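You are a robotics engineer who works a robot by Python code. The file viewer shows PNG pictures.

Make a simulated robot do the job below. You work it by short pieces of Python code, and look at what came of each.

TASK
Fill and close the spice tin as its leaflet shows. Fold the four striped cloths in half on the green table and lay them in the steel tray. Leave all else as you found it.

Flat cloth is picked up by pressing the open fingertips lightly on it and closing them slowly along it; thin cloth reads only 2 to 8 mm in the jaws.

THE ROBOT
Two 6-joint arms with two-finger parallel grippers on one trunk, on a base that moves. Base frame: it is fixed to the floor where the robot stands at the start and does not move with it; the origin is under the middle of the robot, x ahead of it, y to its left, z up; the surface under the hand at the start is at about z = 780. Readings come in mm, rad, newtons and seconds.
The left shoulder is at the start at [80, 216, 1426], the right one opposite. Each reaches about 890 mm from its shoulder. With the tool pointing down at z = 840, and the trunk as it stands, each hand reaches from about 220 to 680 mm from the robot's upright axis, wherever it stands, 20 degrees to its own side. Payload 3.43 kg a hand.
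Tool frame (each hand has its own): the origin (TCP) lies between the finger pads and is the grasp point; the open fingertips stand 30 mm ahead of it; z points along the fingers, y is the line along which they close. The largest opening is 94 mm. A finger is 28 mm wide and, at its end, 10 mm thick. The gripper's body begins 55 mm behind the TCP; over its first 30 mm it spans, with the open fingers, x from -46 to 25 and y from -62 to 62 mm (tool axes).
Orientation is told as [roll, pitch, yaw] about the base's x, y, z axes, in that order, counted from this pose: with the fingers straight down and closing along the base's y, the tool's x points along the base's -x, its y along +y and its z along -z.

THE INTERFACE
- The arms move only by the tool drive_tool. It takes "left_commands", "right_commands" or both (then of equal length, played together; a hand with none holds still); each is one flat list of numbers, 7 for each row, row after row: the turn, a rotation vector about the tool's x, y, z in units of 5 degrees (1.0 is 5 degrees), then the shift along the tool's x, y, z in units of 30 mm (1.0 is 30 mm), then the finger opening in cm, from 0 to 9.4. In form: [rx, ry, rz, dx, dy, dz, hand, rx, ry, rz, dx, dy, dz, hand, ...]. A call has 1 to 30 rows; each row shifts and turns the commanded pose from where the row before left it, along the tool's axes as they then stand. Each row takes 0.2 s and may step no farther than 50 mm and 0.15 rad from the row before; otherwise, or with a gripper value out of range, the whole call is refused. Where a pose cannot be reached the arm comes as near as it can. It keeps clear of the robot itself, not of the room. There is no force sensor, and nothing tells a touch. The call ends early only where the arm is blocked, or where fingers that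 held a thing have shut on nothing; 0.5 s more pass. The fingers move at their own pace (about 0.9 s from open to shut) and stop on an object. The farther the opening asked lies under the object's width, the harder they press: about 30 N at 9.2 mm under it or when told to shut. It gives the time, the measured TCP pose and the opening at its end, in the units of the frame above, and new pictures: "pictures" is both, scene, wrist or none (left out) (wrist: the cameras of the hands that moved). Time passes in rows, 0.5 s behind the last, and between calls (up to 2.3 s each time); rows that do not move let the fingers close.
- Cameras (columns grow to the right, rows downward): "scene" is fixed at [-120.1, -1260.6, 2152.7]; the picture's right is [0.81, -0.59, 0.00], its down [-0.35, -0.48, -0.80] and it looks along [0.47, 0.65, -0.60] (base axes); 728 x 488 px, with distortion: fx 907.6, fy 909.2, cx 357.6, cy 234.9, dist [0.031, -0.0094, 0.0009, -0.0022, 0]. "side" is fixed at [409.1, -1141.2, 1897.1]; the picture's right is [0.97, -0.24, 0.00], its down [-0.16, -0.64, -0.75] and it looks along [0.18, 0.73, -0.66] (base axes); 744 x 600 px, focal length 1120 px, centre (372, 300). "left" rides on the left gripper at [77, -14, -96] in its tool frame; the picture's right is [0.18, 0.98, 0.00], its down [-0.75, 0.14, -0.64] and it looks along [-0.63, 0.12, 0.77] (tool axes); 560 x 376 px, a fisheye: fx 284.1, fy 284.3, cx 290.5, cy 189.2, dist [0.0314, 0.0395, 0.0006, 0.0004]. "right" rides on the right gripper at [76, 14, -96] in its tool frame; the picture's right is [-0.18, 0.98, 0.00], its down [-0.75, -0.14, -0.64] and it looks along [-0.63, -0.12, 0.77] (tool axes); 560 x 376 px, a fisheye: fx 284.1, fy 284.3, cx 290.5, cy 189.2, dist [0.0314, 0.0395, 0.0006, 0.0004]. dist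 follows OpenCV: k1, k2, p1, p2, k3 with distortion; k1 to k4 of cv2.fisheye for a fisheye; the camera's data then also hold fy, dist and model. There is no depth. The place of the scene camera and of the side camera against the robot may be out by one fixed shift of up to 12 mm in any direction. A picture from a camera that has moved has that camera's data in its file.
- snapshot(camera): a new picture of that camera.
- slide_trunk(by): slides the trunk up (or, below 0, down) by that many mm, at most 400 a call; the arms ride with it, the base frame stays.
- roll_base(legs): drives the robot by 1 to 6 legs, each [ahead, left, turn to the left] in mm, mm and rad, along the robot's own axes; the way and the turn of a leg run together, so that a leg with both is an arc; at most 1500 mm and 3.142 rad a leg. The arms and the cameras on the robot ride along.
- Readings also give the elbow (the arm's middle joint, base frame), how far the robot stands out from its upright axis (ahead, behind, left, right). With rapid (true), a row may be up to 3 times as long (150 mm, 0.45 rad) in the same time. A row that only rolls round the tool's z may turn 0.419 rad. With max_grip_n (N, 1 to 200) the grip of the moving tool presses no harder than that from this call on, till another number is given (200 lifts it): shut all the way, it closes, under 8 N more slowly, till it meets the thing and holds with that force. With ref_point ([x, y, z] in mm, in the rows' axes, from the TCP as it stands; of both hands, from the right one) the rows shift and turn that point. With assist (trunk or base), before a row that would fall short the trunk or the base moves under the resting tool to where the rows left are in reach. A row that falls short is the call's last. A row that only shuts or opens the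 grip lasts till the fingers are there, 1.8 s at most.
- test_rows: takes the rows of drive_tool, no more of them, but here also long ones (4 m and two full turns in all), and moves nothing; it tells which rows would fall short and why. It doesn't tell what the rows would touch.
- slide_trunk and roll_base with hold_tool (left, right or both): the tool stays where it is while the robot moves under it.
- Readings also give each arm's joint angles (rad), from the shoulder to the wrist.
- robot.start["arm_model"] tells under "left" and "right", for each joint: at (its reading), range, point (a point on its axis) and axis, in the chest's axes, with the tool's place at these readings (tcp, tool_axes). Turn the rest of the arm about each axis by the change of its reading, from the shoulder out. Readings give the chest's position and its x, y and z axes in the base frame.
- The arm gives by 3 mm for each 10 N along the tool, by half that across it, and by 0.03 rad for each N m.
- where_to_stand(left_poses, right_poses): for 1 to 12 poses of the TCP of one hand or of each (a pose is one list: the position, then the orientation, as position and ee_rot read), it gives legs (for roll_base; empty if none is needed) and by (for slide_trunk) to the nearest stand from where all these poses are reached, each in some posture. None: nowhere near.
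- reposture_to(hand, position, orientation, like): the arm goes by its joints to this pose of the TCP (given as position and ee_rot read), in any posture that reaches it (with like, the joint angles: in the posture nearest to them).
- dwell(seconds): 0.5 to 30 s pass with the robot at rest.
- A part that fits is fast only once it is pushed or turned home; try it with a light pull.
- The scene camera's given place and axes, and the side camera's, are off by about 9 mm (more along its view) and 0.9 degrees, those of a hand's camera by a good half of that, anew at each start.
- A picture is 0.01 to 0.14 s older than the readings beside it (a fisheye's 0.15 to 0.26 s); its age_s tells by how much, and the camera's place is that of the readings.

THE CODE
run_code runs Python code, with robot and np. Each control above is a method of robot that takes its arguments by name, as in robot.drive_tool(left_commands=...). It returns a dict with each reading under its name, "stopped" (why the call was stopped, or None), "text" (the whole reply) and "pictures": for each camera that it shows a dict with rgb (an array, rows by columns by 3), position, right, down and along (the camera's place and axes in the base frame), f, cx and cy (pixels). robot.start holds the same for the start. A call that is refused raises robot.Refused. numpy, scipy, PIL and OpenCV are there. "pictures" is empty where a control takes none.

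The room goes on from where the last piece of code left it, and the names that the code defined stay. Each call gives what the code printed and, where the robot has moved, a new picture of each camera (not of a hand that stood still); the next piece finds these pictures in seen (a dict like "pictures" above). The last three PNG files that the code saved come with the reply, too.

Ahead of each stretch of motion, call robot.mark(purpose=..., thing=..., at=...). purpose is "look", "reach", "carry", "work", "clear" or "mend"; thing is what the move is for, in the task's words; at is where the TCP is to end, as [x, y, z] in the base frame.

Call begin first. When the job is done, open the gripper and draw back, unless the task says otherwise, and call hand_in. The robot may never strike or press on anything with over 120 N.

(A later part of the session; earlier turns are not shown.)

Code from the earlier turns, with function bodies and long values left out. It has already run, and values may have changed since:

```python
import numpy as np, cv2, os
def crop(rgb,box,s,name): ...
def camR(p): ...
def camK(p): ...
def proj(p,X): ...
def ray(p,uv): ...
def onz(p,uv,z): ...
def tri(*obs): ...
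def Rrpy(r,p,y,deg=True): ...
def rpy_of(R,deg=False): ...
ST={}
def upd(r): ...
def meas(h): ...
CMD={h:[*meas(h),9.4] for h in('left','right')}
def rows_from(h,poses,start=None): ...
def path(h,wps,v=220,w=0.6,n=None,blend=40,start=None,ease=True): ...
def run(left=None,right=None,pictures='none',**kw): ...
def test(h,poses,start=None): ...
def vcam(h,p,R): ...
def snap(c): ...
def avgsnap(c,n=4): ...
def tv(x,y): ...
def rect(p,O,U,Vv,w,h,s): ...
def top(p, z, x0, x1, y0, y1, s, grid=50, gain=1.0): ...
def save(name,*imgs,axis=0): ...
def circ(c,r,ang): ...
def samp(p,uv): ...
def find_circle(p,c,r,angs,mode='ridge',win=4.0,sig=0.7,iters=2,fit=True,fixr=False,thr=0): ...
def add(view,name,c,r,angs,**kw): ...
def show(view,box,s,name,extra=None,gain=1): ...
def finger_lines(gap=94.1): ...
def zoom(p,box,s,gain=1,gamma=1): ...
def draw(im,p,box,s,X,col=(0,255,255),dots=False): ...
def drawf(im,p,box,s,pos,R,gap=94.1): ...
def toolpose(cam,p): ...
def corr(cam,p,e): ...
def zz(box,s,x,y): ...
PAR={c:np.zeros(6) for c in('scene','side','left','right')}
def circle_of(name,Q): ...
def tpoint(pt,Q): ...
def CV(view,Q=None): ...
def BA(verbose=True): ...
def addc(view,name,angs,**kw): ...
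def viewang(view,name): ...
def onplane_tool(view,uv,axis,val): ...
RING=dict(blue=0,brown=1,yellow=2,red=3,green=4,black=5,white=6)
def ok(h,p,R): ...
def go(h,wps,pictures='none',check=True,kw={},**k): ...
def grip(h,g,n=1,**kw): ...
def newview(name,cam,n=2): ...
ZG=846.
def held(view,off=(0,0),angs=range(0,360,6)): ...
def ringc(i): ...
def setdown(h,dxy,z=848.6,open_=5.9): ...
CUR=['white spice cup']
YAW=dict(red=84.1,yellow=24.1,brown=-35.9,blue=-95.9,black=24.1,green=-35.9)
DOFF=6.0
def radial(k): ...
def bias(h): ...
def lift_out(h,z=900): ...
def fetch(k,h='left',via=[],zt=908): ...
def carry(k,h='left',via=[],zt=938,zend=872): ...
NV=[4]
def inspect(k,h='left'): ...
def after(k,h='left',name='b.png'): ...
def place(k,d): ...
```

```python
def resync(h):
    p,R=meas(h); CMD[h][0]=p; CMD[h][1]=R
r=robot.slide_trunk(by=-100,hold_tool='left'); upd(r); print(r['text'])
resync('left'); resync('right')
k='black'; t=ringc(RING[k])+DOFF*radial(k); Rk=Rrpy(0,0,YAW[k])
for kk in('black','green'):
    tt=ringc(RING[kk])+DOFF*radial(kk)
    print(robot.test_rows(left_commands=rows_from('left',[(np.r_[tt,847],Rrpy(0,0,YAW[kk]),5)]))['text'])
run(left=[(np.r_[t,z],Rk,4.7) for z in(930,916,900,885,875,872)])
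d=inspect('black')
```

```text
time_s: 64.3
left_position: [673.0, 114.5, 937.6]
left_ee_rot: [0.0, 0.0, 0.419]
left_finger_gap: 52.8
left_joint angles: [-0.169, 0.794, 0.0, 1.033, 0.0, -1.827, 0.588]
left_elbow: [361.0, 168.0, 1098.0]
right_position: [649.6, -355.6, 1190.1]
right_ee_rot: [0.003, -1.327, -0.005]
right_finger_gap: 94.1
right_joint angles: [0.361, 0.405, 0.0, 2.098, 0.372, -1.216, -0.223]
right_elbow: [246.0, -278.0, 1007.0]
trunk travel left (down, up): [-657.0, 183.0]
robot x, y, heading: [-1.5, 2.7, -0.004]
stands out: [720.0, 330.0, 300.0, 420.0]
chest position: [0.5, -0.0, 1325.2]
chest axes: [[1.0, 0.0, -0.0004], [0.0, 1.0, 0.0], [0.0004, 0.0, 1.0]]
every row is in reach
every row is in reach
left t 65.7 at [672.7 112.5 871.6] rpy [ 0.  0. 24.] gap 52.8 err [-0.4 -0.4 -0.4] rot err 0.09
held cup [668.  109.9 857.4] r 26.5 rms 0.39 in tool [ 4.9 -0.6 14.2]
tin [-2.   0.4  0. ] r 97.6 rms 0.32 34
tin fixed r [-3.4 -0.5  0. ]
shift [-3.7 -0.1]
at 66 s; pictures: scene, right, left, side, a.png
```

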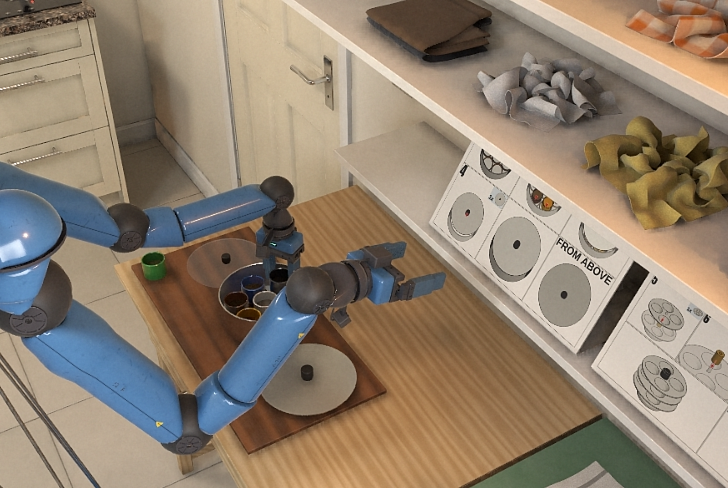

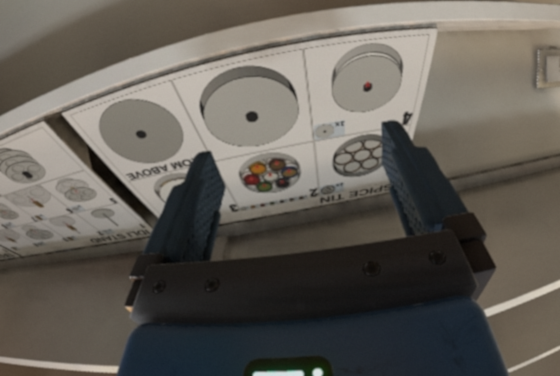

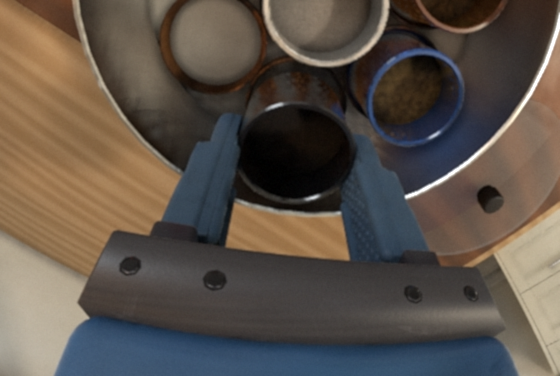

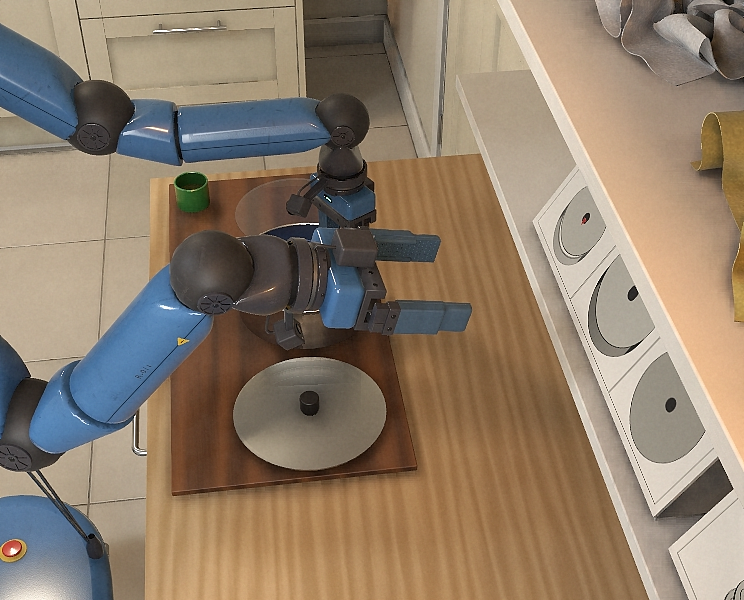

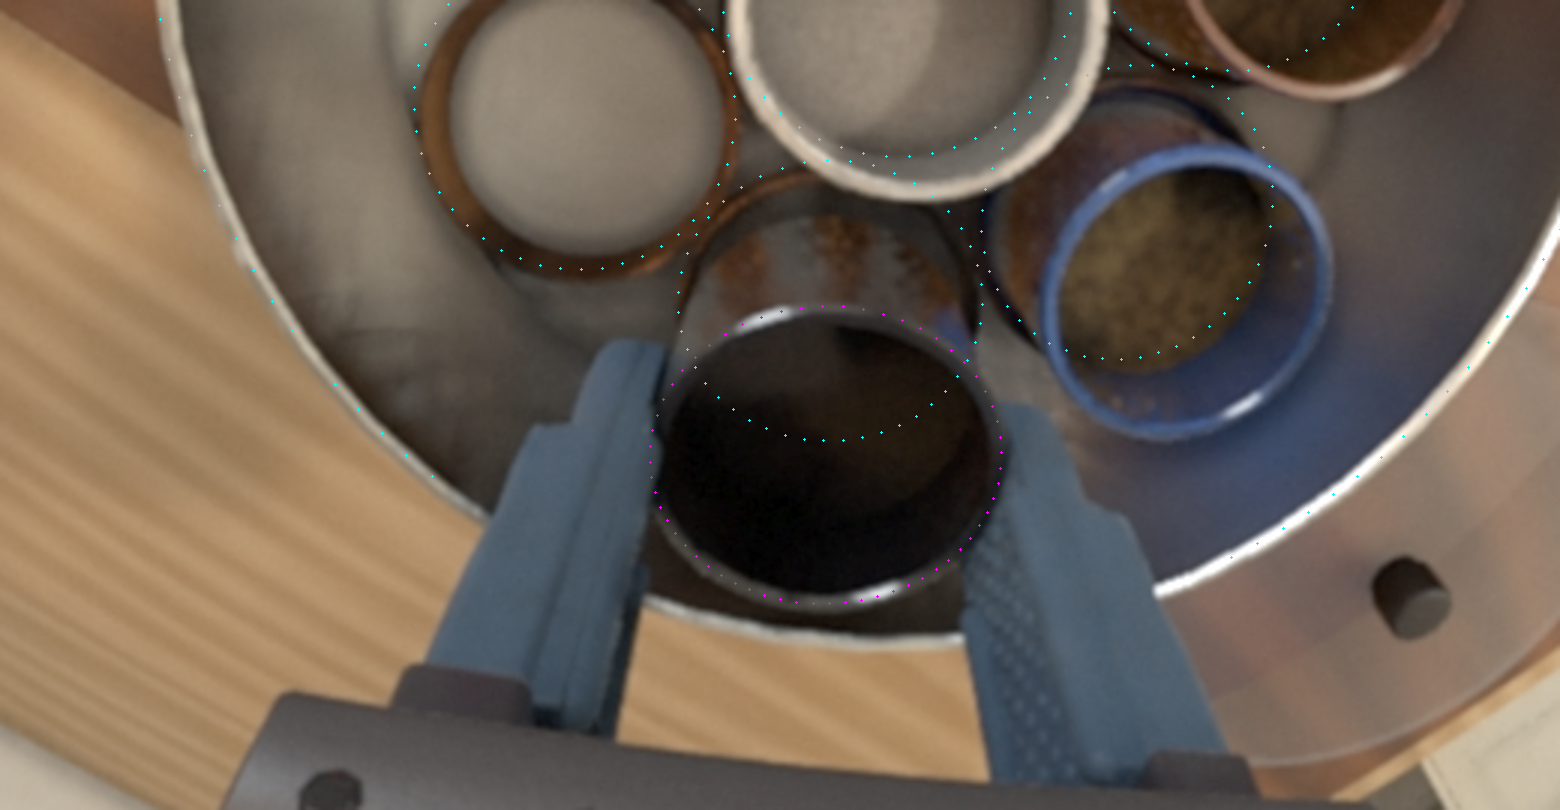

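```python
v='L%d'%(NV[0]-1); p=CV(v)
oo=find_circle(p,np.r_[ringc(5),802],31,range(215,285,4),win=3,fixr=True); print('black ring near arc',oo['c'][:2]-ringc(5),oo['rms'])
oo=find_circle(p,np.r_[ringc(4),791.7],28.8,range(-90,100,6),win=4,mode='fall',fixr=True); print('green ring floor',oo['c'][:2]-ringc(4),oo['rms'])
for kk,an in(('blue',range(0,360,8)),('white',range(-60,110,6))):
    oo=find_circle(p,np.r_[ringc(RING[kk]),835],25.9,an); print(kk,oo['c'][:2]-ringc(RING[kk]),oo['r'],oo['rms'])
oo=find_circle(p,*circle_of('tin',PAR),list(range(-70,-10,3))+list(range(14,36,2))+list(range(55,115,3))); print('tin',oo['c'],oo['r'],oo['rms'])
im=top(p,802,580,720,0,190,7,grid=0,gain=1.6)
for i in(4,5,0):
    c=ringc(i); cv2.circle(im,(int((190-c[1])*7),int((720-c[0])*7)),int(31*7),(0,255,255),1)
save('a.png',im)
```

```text
black ring near arc [0.1 0.6] 0.21549733863200904
green ring floor [-1.6  1.2] 0.3628869453179288
blue [-0.2  2.1] 25.421114497150395 0.2952782443061466
white [-0.6  1.6] 25.836918984726857 0.17956183400389059
tin [608.8  85.5 859.2] 96.69177080629908 0.19510954566315117
at 66 s; pictures: a.png
```

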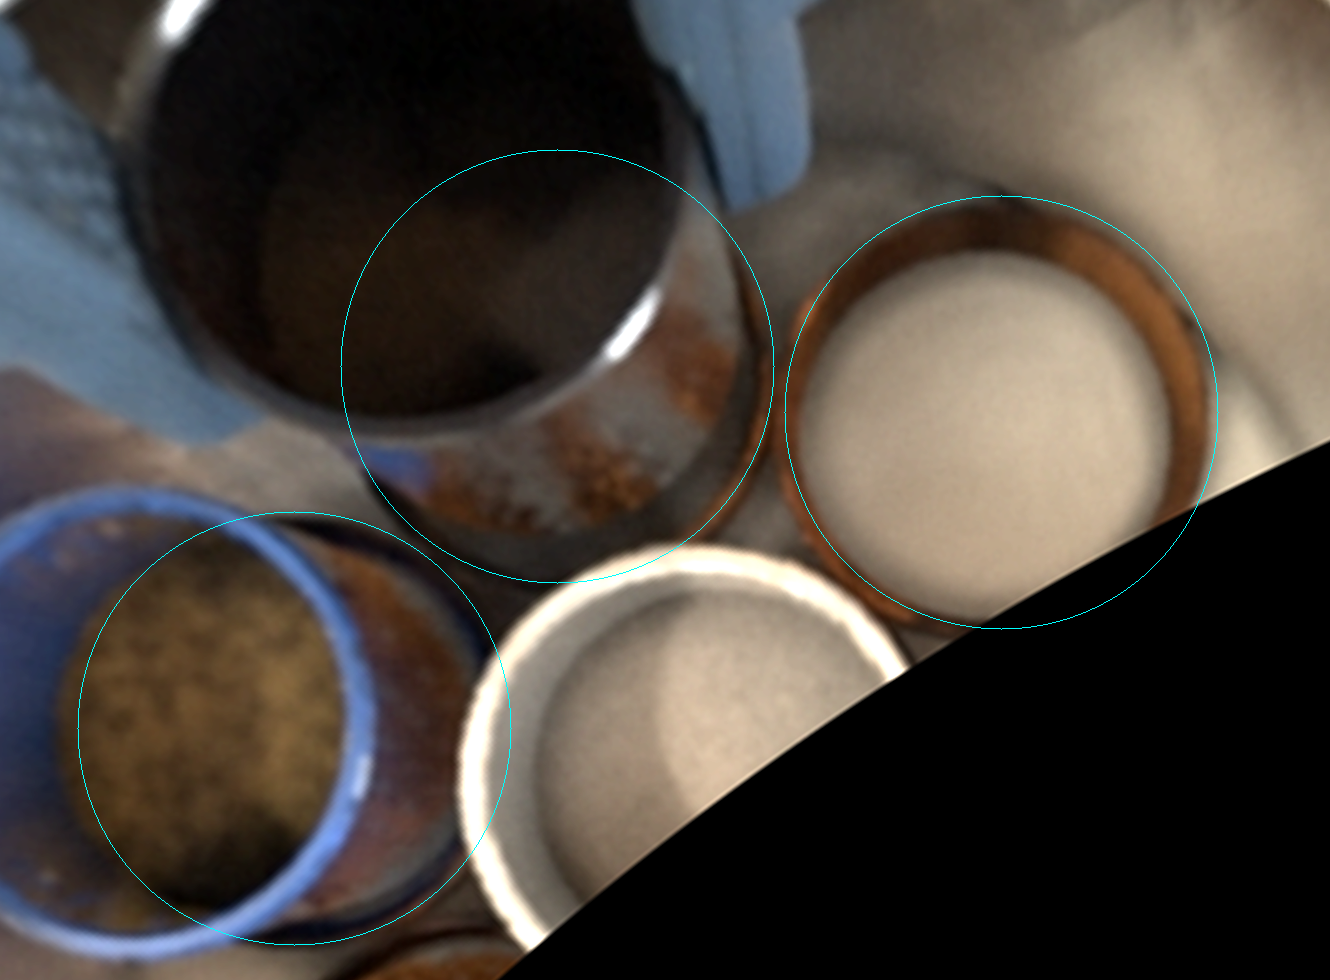

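```python
setdown('left',[-1.0,1.3],z=848.6,open_=5.8); o=after('black')
if bias('left')[2]<2 and np.linalg.norm(o['c'][:2]-ringc(5))<3.5:
    k='green'; Rk=Rrpy(0,0,YAW[k]); t=PAR[k]+DOFF*radial(k); CUR[0]='green spice cup'; p=CMD['left'][0]
    robot.mark(purpose='reach',thing=CUR[0],at=[float(t[0]),float(t[1]),ZG])
    r=go('left',[(np.r_[p[:2],906],None,None),([600,240,900],Rrpy(0,0,-5),6.6),(np.r_[t,872],Rk,7.4),(np.r_[t,ZG],None,None)],v=180,w=0.66,blend=14)
    if r is not None:
        grip('left',4.7,max_grip_n=25)
        t2=ringc(RING[k])+DOFF*radial(k)+[-0.3,1.0]
        robot.mark(purpose='carry',thing=CUR[0],at=[float(t2[0]),float(t2[1]),849.])
        pp=path('left',[(np.r_[t+[4,-2],868],None,None),([570,320,895],None,None),([645,245,932],None,None),(np.r_[t2,938],None,None),(np.r_[t2,924],None,None)],v=170,blend=30)
        pp+=[(np.r_[t2,z],Rk,4.7) for z in(912,898,884,875,872)]
        tt=test('left',pp); print(tt)
        if tt.startswith('every'): run(left=pp); d=inspect('green')
```

```text
left t 67.1 at [672.1 113.6 849.3] rpy [-0.1  0.  24. ] gap 52.8 err [-0.  -0.6  0.7] rot err 0.15
left t 68.0 at [672.5 113.4 848.4] rpy [ 0.   0.1 24.3] gap 57.8 err [ 0.4 -0.8 -0.2] rot err 0.22
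held cup [667.7 111.  834.2] r 26.2 rms 0.26 in tool [ 4.9 -0.6 14.2]
off ring [0.1 0.6]
left t 71.0 at [481.6 365.  845.6] rpy [ -0.3  -0.3 -35.7] gap 73.9 err [-0.6 -0.8 -0.4] rot err 0.45
left t 72.3 at [481.4 364.8 846.1] rpy [ -0.2  -0.2 -35.7] gap 52.8 err [-0.8 -1.   0.1] rot err 0.32
every row is in reach
left t 76.6 at [665.8  43.7 872. ] rpy [ -0.1  -0.2 -35.7] gap 52.8 err [ 0.2 -0.7  0. ] rot err 0.33
held cup [660.5  46.  857.7] r 26.0 rms 0.21 in tool [ 6.4 -1.1 14.2]
tin [ 0.5 -0.2  0. ] r 97.6 rms 0.19 35
tin fixed r [-0.9  0.8  0. ]
shift [-0.3  1.7]
at 77 s; pictures: scene, left, side, b.png, a.png
```

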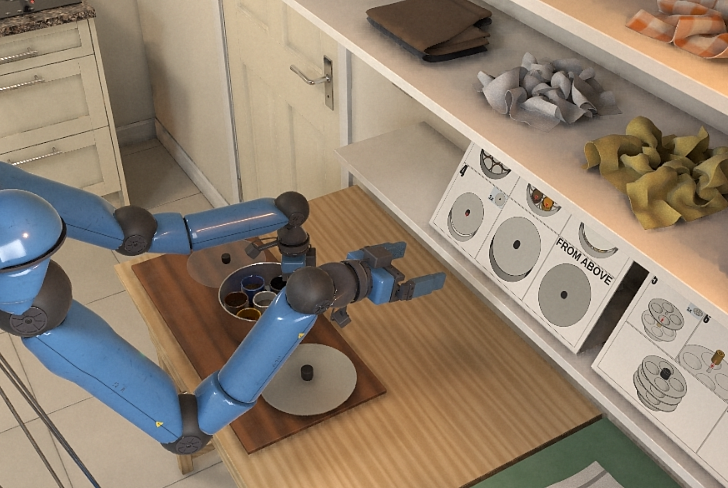

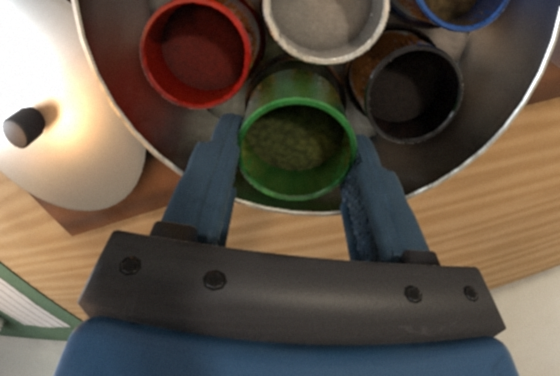

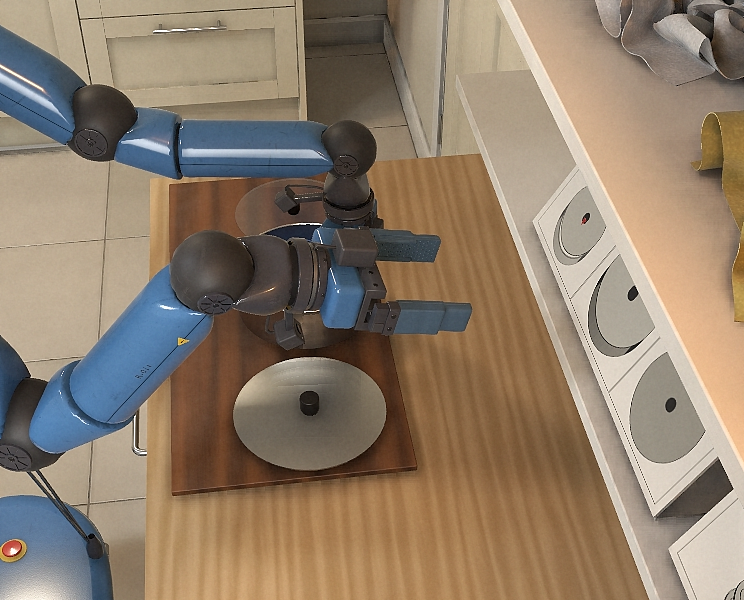

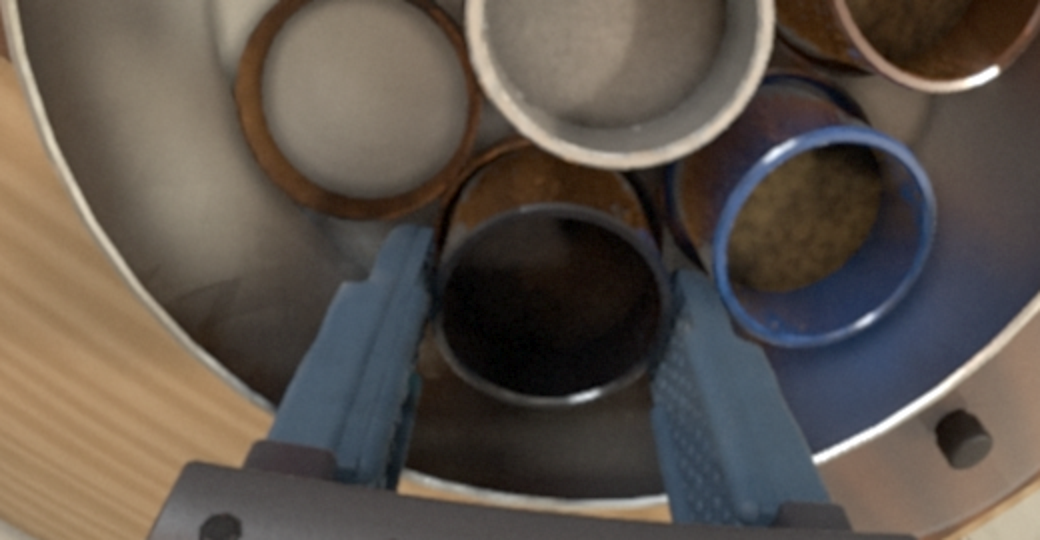

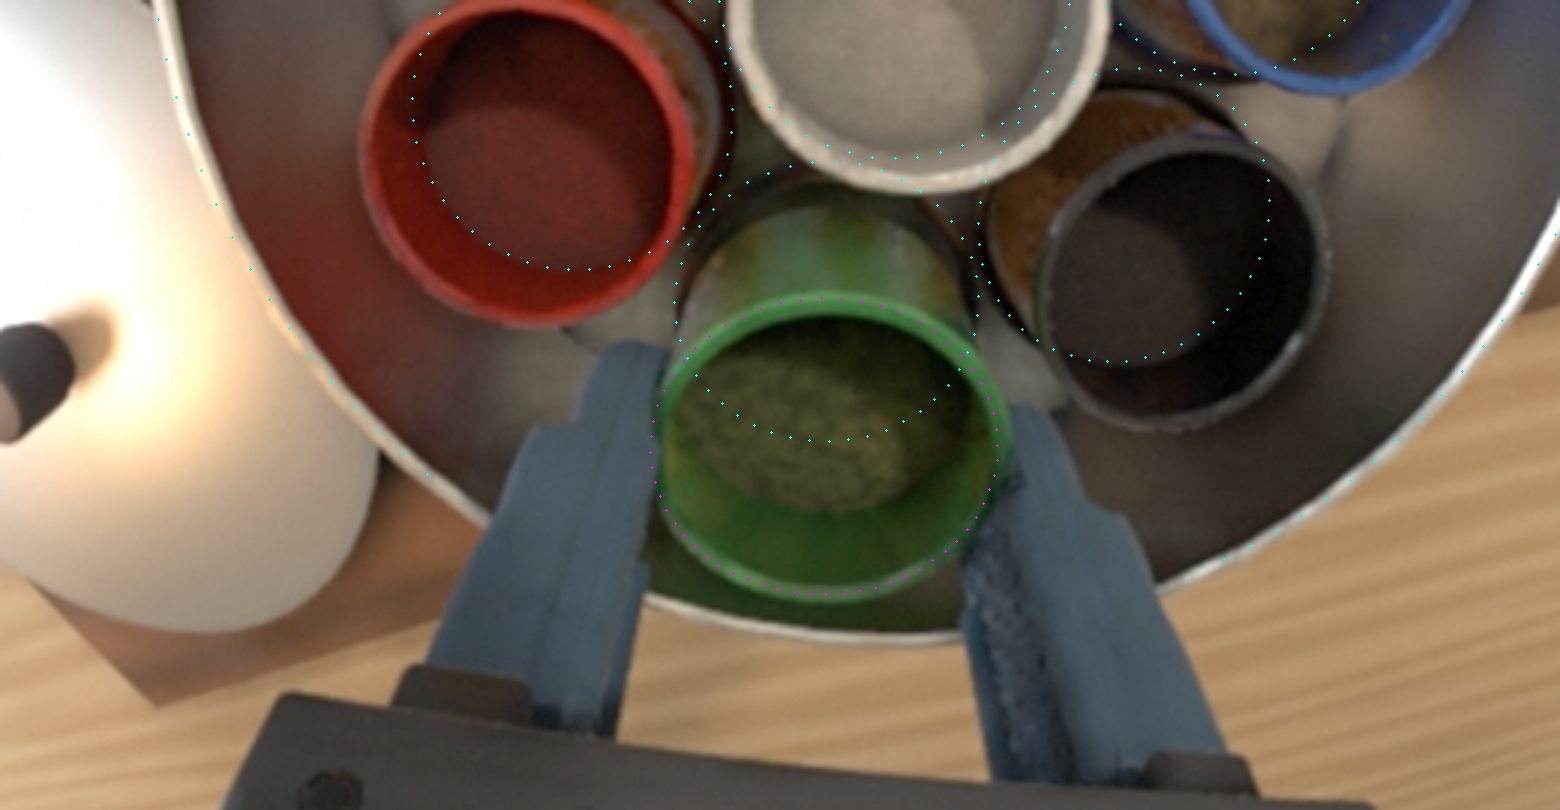

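```python
setdown('left',[1.0,0.6],z=849.2,open_=5.8); o=after('green')
if bias('left')[2]<2 and np.linalg.norm(o['c'][:2]-ringc(4))<3.5:
    c=PAR['clear']; p=CMD['left'][0]; CUR[0]='clear inner lid'
    robot.mark(purpose='reach',thing=CUR[0],at=[float(c[0]),float(c[1]),825.])
    go('left',[(np.r_[p[:2],908],None,None),([640,215,906],Rrpy(0,0,-10),5.0),([c[0],c[1],878],Rrpy(0,0,0),4.4),([c[0],c[1],866],None,None)],v=180,blend=16)
    p=newview('LC','left'); oc=addc('LC','clear',list(range(120,240,4))+list(range(240,300,4))+list(range(60,120,4)),mode='bfall')
    box=(0,0,560,280); im=zoom(p,box,3)
    draw(im,p,box,3,circ(*circle_of('clear',PAR),range(0,360,4)),dots=True)
    for z in(791,811): draw(im,p,box,3,circ(np.r_[c[:2],z],9,range(0,360,20)),dots=True)
    save('a.png',im)
    DF=avgsnap('scene',2); save('c.png',zoom(DF,(170,220,330,340),8,gamma=0.8))
```

```text
left t 77.9 at [667.4  44.4 850.1] rpy [ -0.1  -0.2 -35.7] gap 52.8 err [ 0.8 -0.6  0.9] rot err 0.33
left t 79.1 at [666.9  44.4 849.3] rpy [ -0.1  -0.2 -35.7] gap 57.8 err [ 0.3 -0.6  0.1] rot err 0.33
held cup [662.6  46.6 834.9] r 25.9 rms 0.24 in tool [ 5.7 -0.6 14.2]
off ring [ 1.6 -0.3]
left t 81.9 at [631.2 302.  865.4] rpy [0.1 0.1 0. ] gap 43.9 err [-0.8 -1.1 -0.6] rot err 0.16
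LC clear [1.1 0.7 0. ] r 95.6 rms 0.13 n 38
at 82 s; pictures: scene, left, side, b.png, a.png, c.png
```

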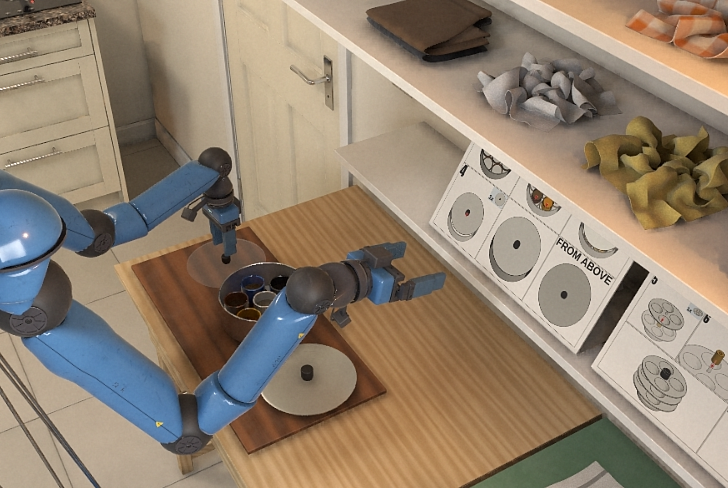

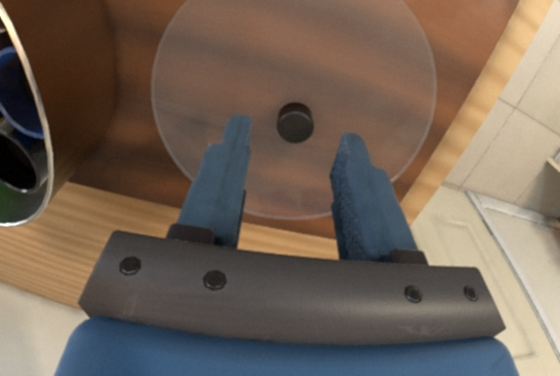

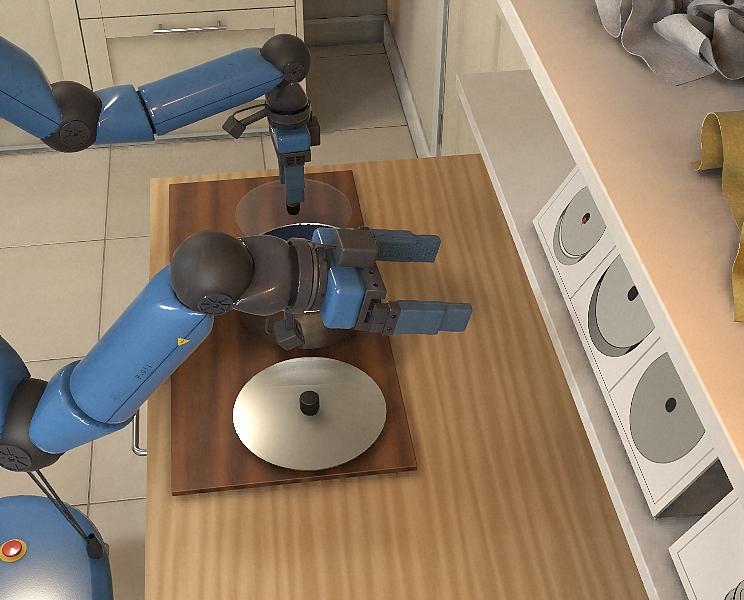

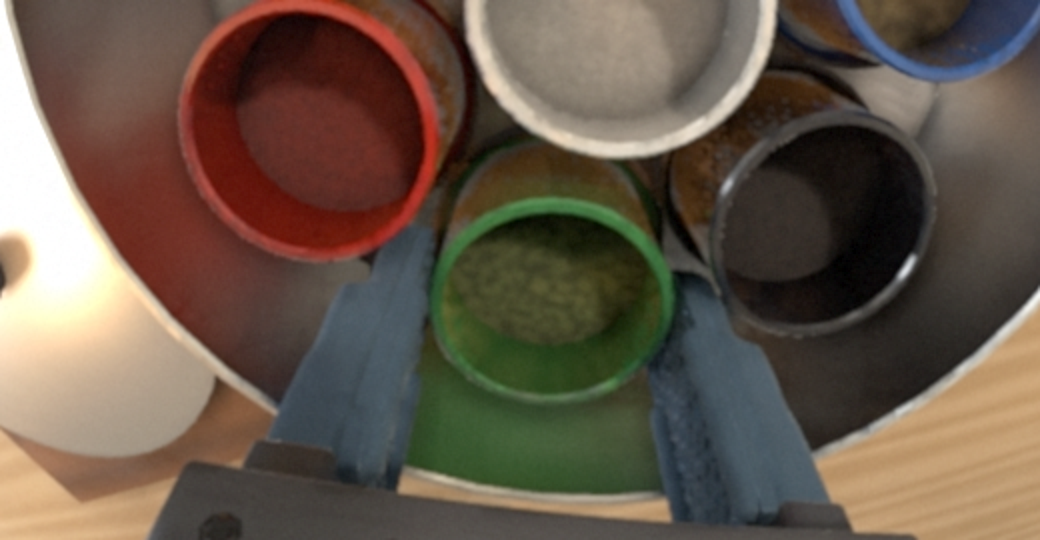

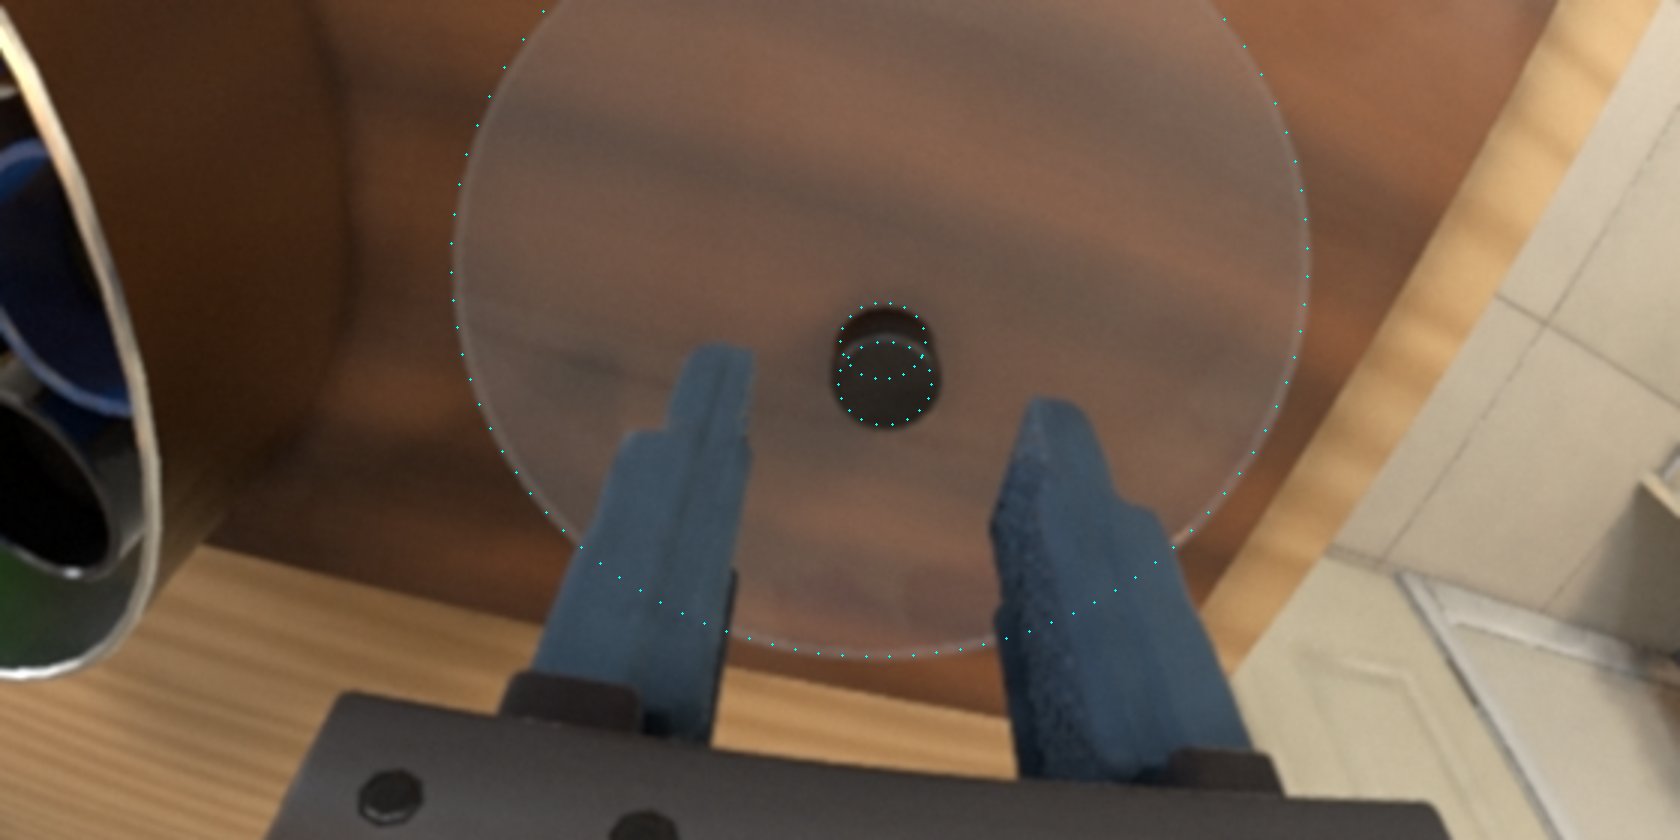

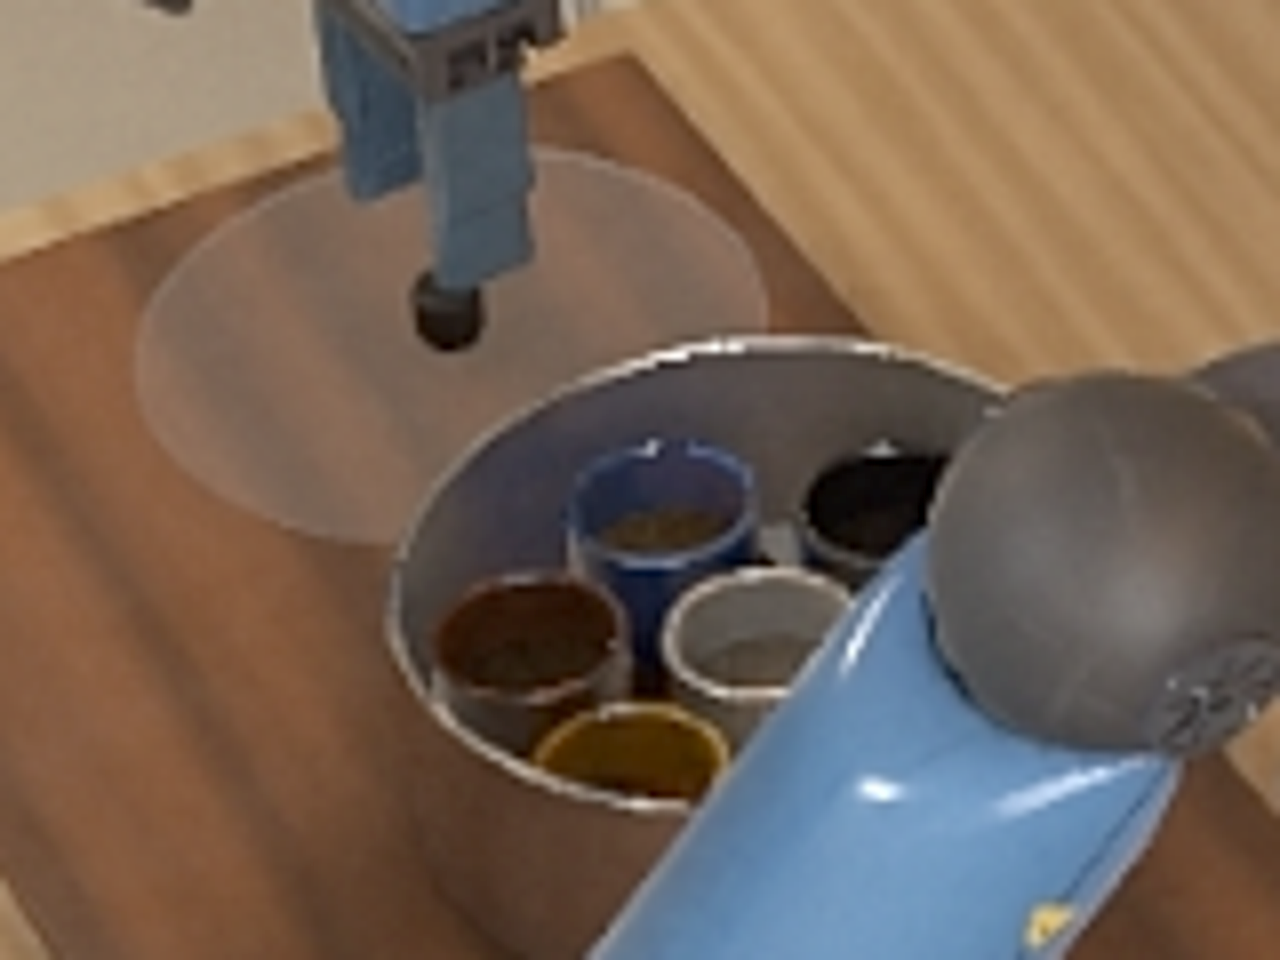

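```python
c=oc['c'][:2]; b=bias('left')
go('left',[([c[0]+0.5,c[1]+0.8,824.5],None,3.6)],v=110)
grip('left',1.0,max_grip_n=25)
if 15<ST['left_finger_gap']<23:
    t=np.array([609.3,85.2]); p=CMD['left'][0]
    robot.mark(purpose='carry',thing=CUR[0],at=[609.3,85.2,871.])
    go('left',[(np.r_[p[:2]+[0,2],912],None,None),(np.r_[t+[0.3,0.7],914],None,None),(np.r_[t+[0.3,0.7],903],None,None)],v=150,blend=14)
    p=newview('LD','left'); tp,tR=meas('left')
    box=(0,0,560,280); im=zoom(p,box,3)
    draw(im,p,box,3,circ(*circle_of('tin',PAR),range(0,360,4)),dots=True)
    draw(im,p,box,3,circ(tp+[0,0,-34.2],95.4,range(0,360,4)),col=(255,0,255),dots=True)
    save('a.png',im)
```

```text
left t 83.1 at [633.7 303.9 824.3] rpy [0.1 0.2 0. ] gap 37.0 err [ 0.1 -0.7 -0.2] rot err 0.21
left t 84.2 at [633.3 303.3 824.1] rpy [ 0.  -0.1 -0.1] gap 20.8 err [-0.3 -1.3 -0.4] rot err 0.16
left t 87.4 at [609.9  84.5 902.1] rpy [0. 0. 0.] gap 20.8 err [ 0.3 -1.4 -0.9] rot err 0.00
at 87 s; pictures: scene, left, side, a.png
```

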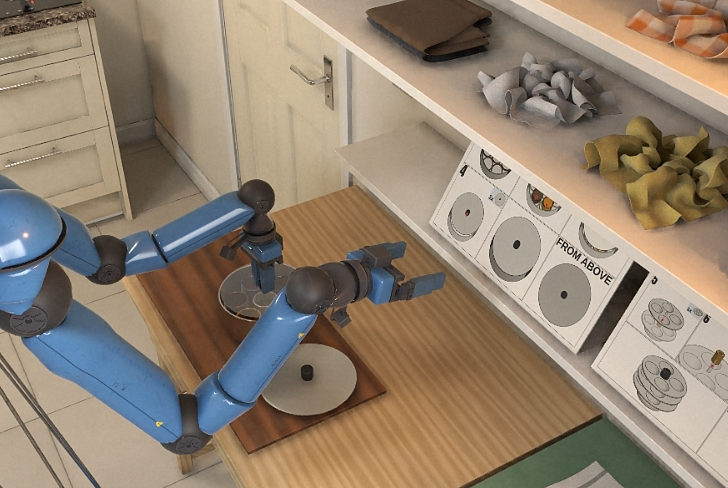

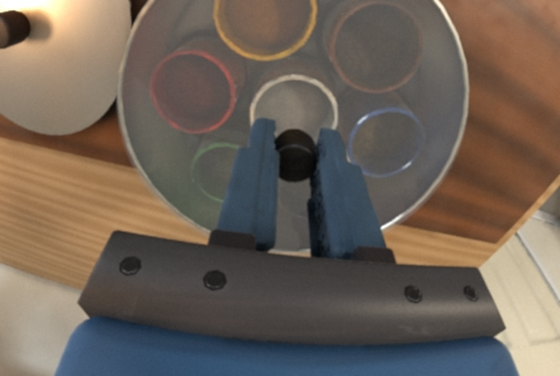

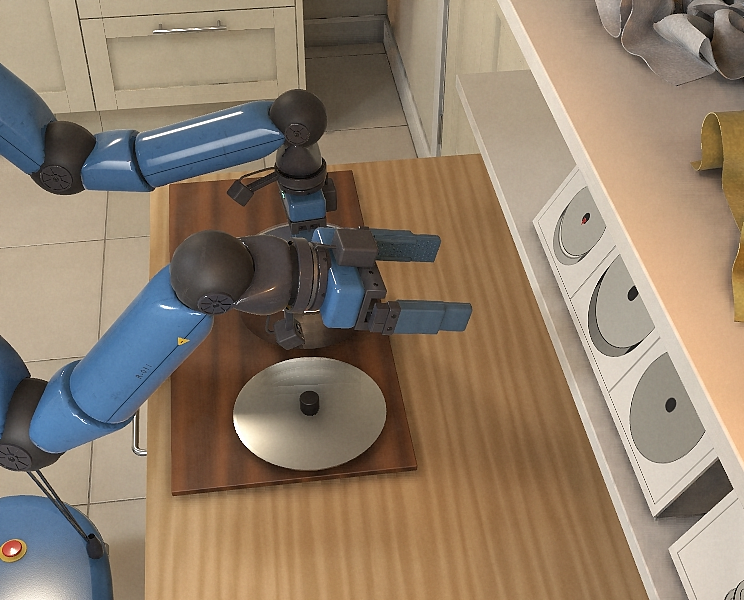

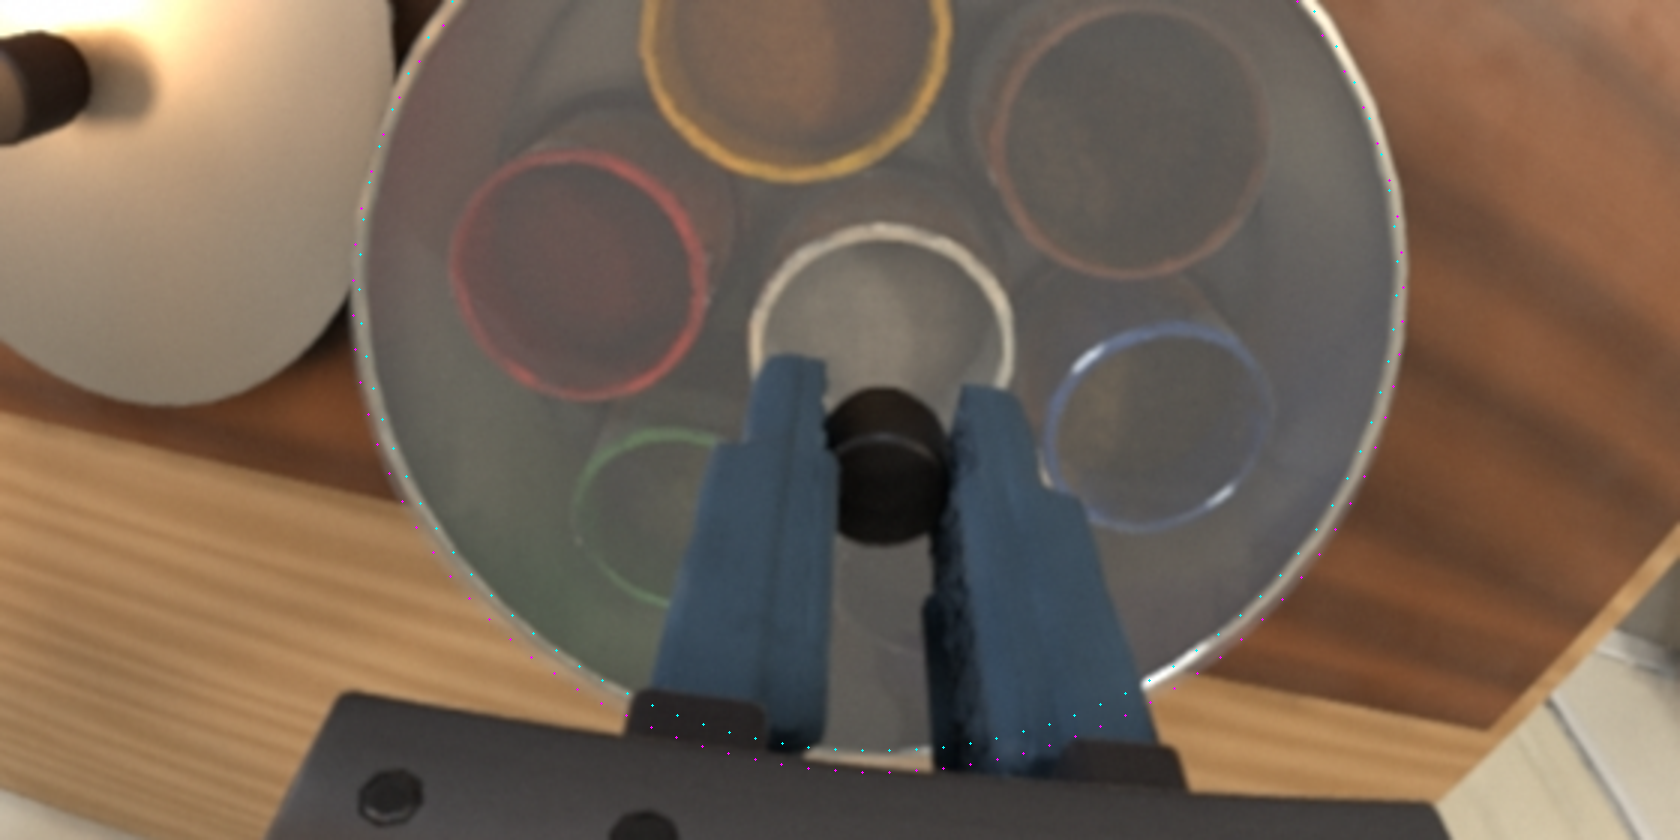

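```python
p=CV('LD'); tp,tR=meas('left')
ot=find_circle(p,*circle_of('tin',PAR),list(range(35,140,3))+list(range(230,330,3)),win=4); print(ot['c'],ot['r'],ot['rms'])
for z in(-34,-18,-16):
    ok_=find_circle(p,tp+[0,0,z],10.5,(list(range(130,231,8)) if z==-34 else list(range(-50,51,8))),mode='rise',win=3,fixr=True); print(z,ok_['c']-tp,ok_['rms'])
for kk in RING:
    if kk=='black': continue
    oo=find_circle(p,np.r_[ringc(RING[kk]),835],25.9,range(0,360,8),win=3); print(kk,oo['c'][:2]-ringc(RING[kk]),round(oo['r'],1),round(oo['rms'],2))
im=top(p,868,500,720,-25,195,6,grid=0,gain=1.3)
cv2.circle(im,(int((195-tp[1])*6),int((720-tp[0])*6)),int(95.4*6),(255,0,255),1); save('a.png',im)
```

```text
[609.2  85.1 859.2] 99.27052101935413 0.2598777047961589
-34 [  1.6   0.2 -34. ] 0.14215145395971368
-18 [  1.6   0.4 -18. ] 0.12149329675814911
-16 [  0.1   0.  -16. ] 0.12388045625686775
blue [1.1 1.9] 25.7 0.42
brown [-0.1  2. ] 26.3 0.26
yellow [-0.4  0. ] 26.1 0.2
red [1.1 0.2] 26.0 0.24
green [ 1. -0.] 25.5 0.25
white [1.2 0.9] 26.2 0.17
at 87 s; pictures: a.png
```

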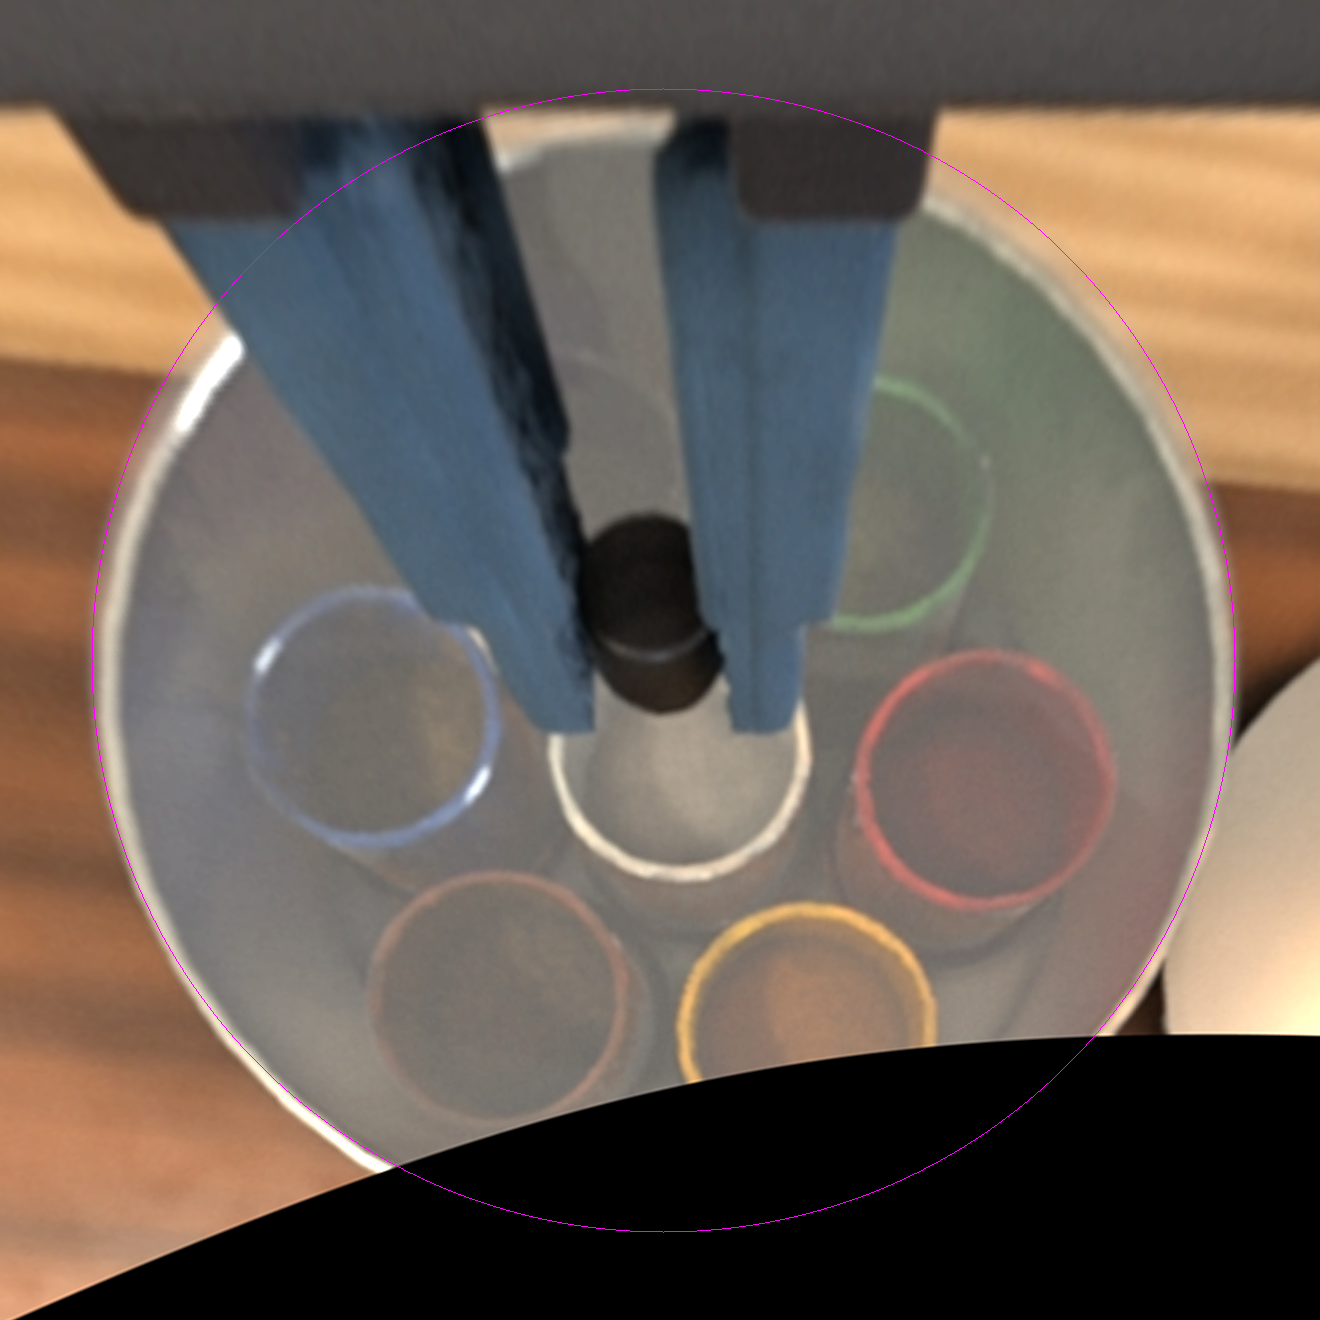

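```python
p,R,g=CMD['left']; q=p[:2]+[-1.0,0.5]
run(left=[(np.r_[q,z],R,g) for z in(901,897,893,887,881,876,873,871.3)])
p=newview('LE','left'); tp,tR=meas('left')
ok_=find_circle(p,tp+[0,0,-34],10.5,range(130,231,8),mode='rise',win=3,fixr=True); print(ok_['c']-tp)
im=top(p,tp[2]-34,500,720,-25,195,6,grid=0,gain=1.3)
cv2.circle(im,(int((195-tp[1])*6),int((720-tp[0])*6)),int(95.4*6),(255,0,255),1); save('a.png',im)
```

```text
left t 89.2 at [608.9  85.4 872. ] rpy [ 0.  -0.1  0. ] gap 20.8 err [ 0.3 -1.   0.7] rot err 0.11
[  1.6   0.2 -34. ]
at 89 s; pictures: scene, left, side, a.png
```

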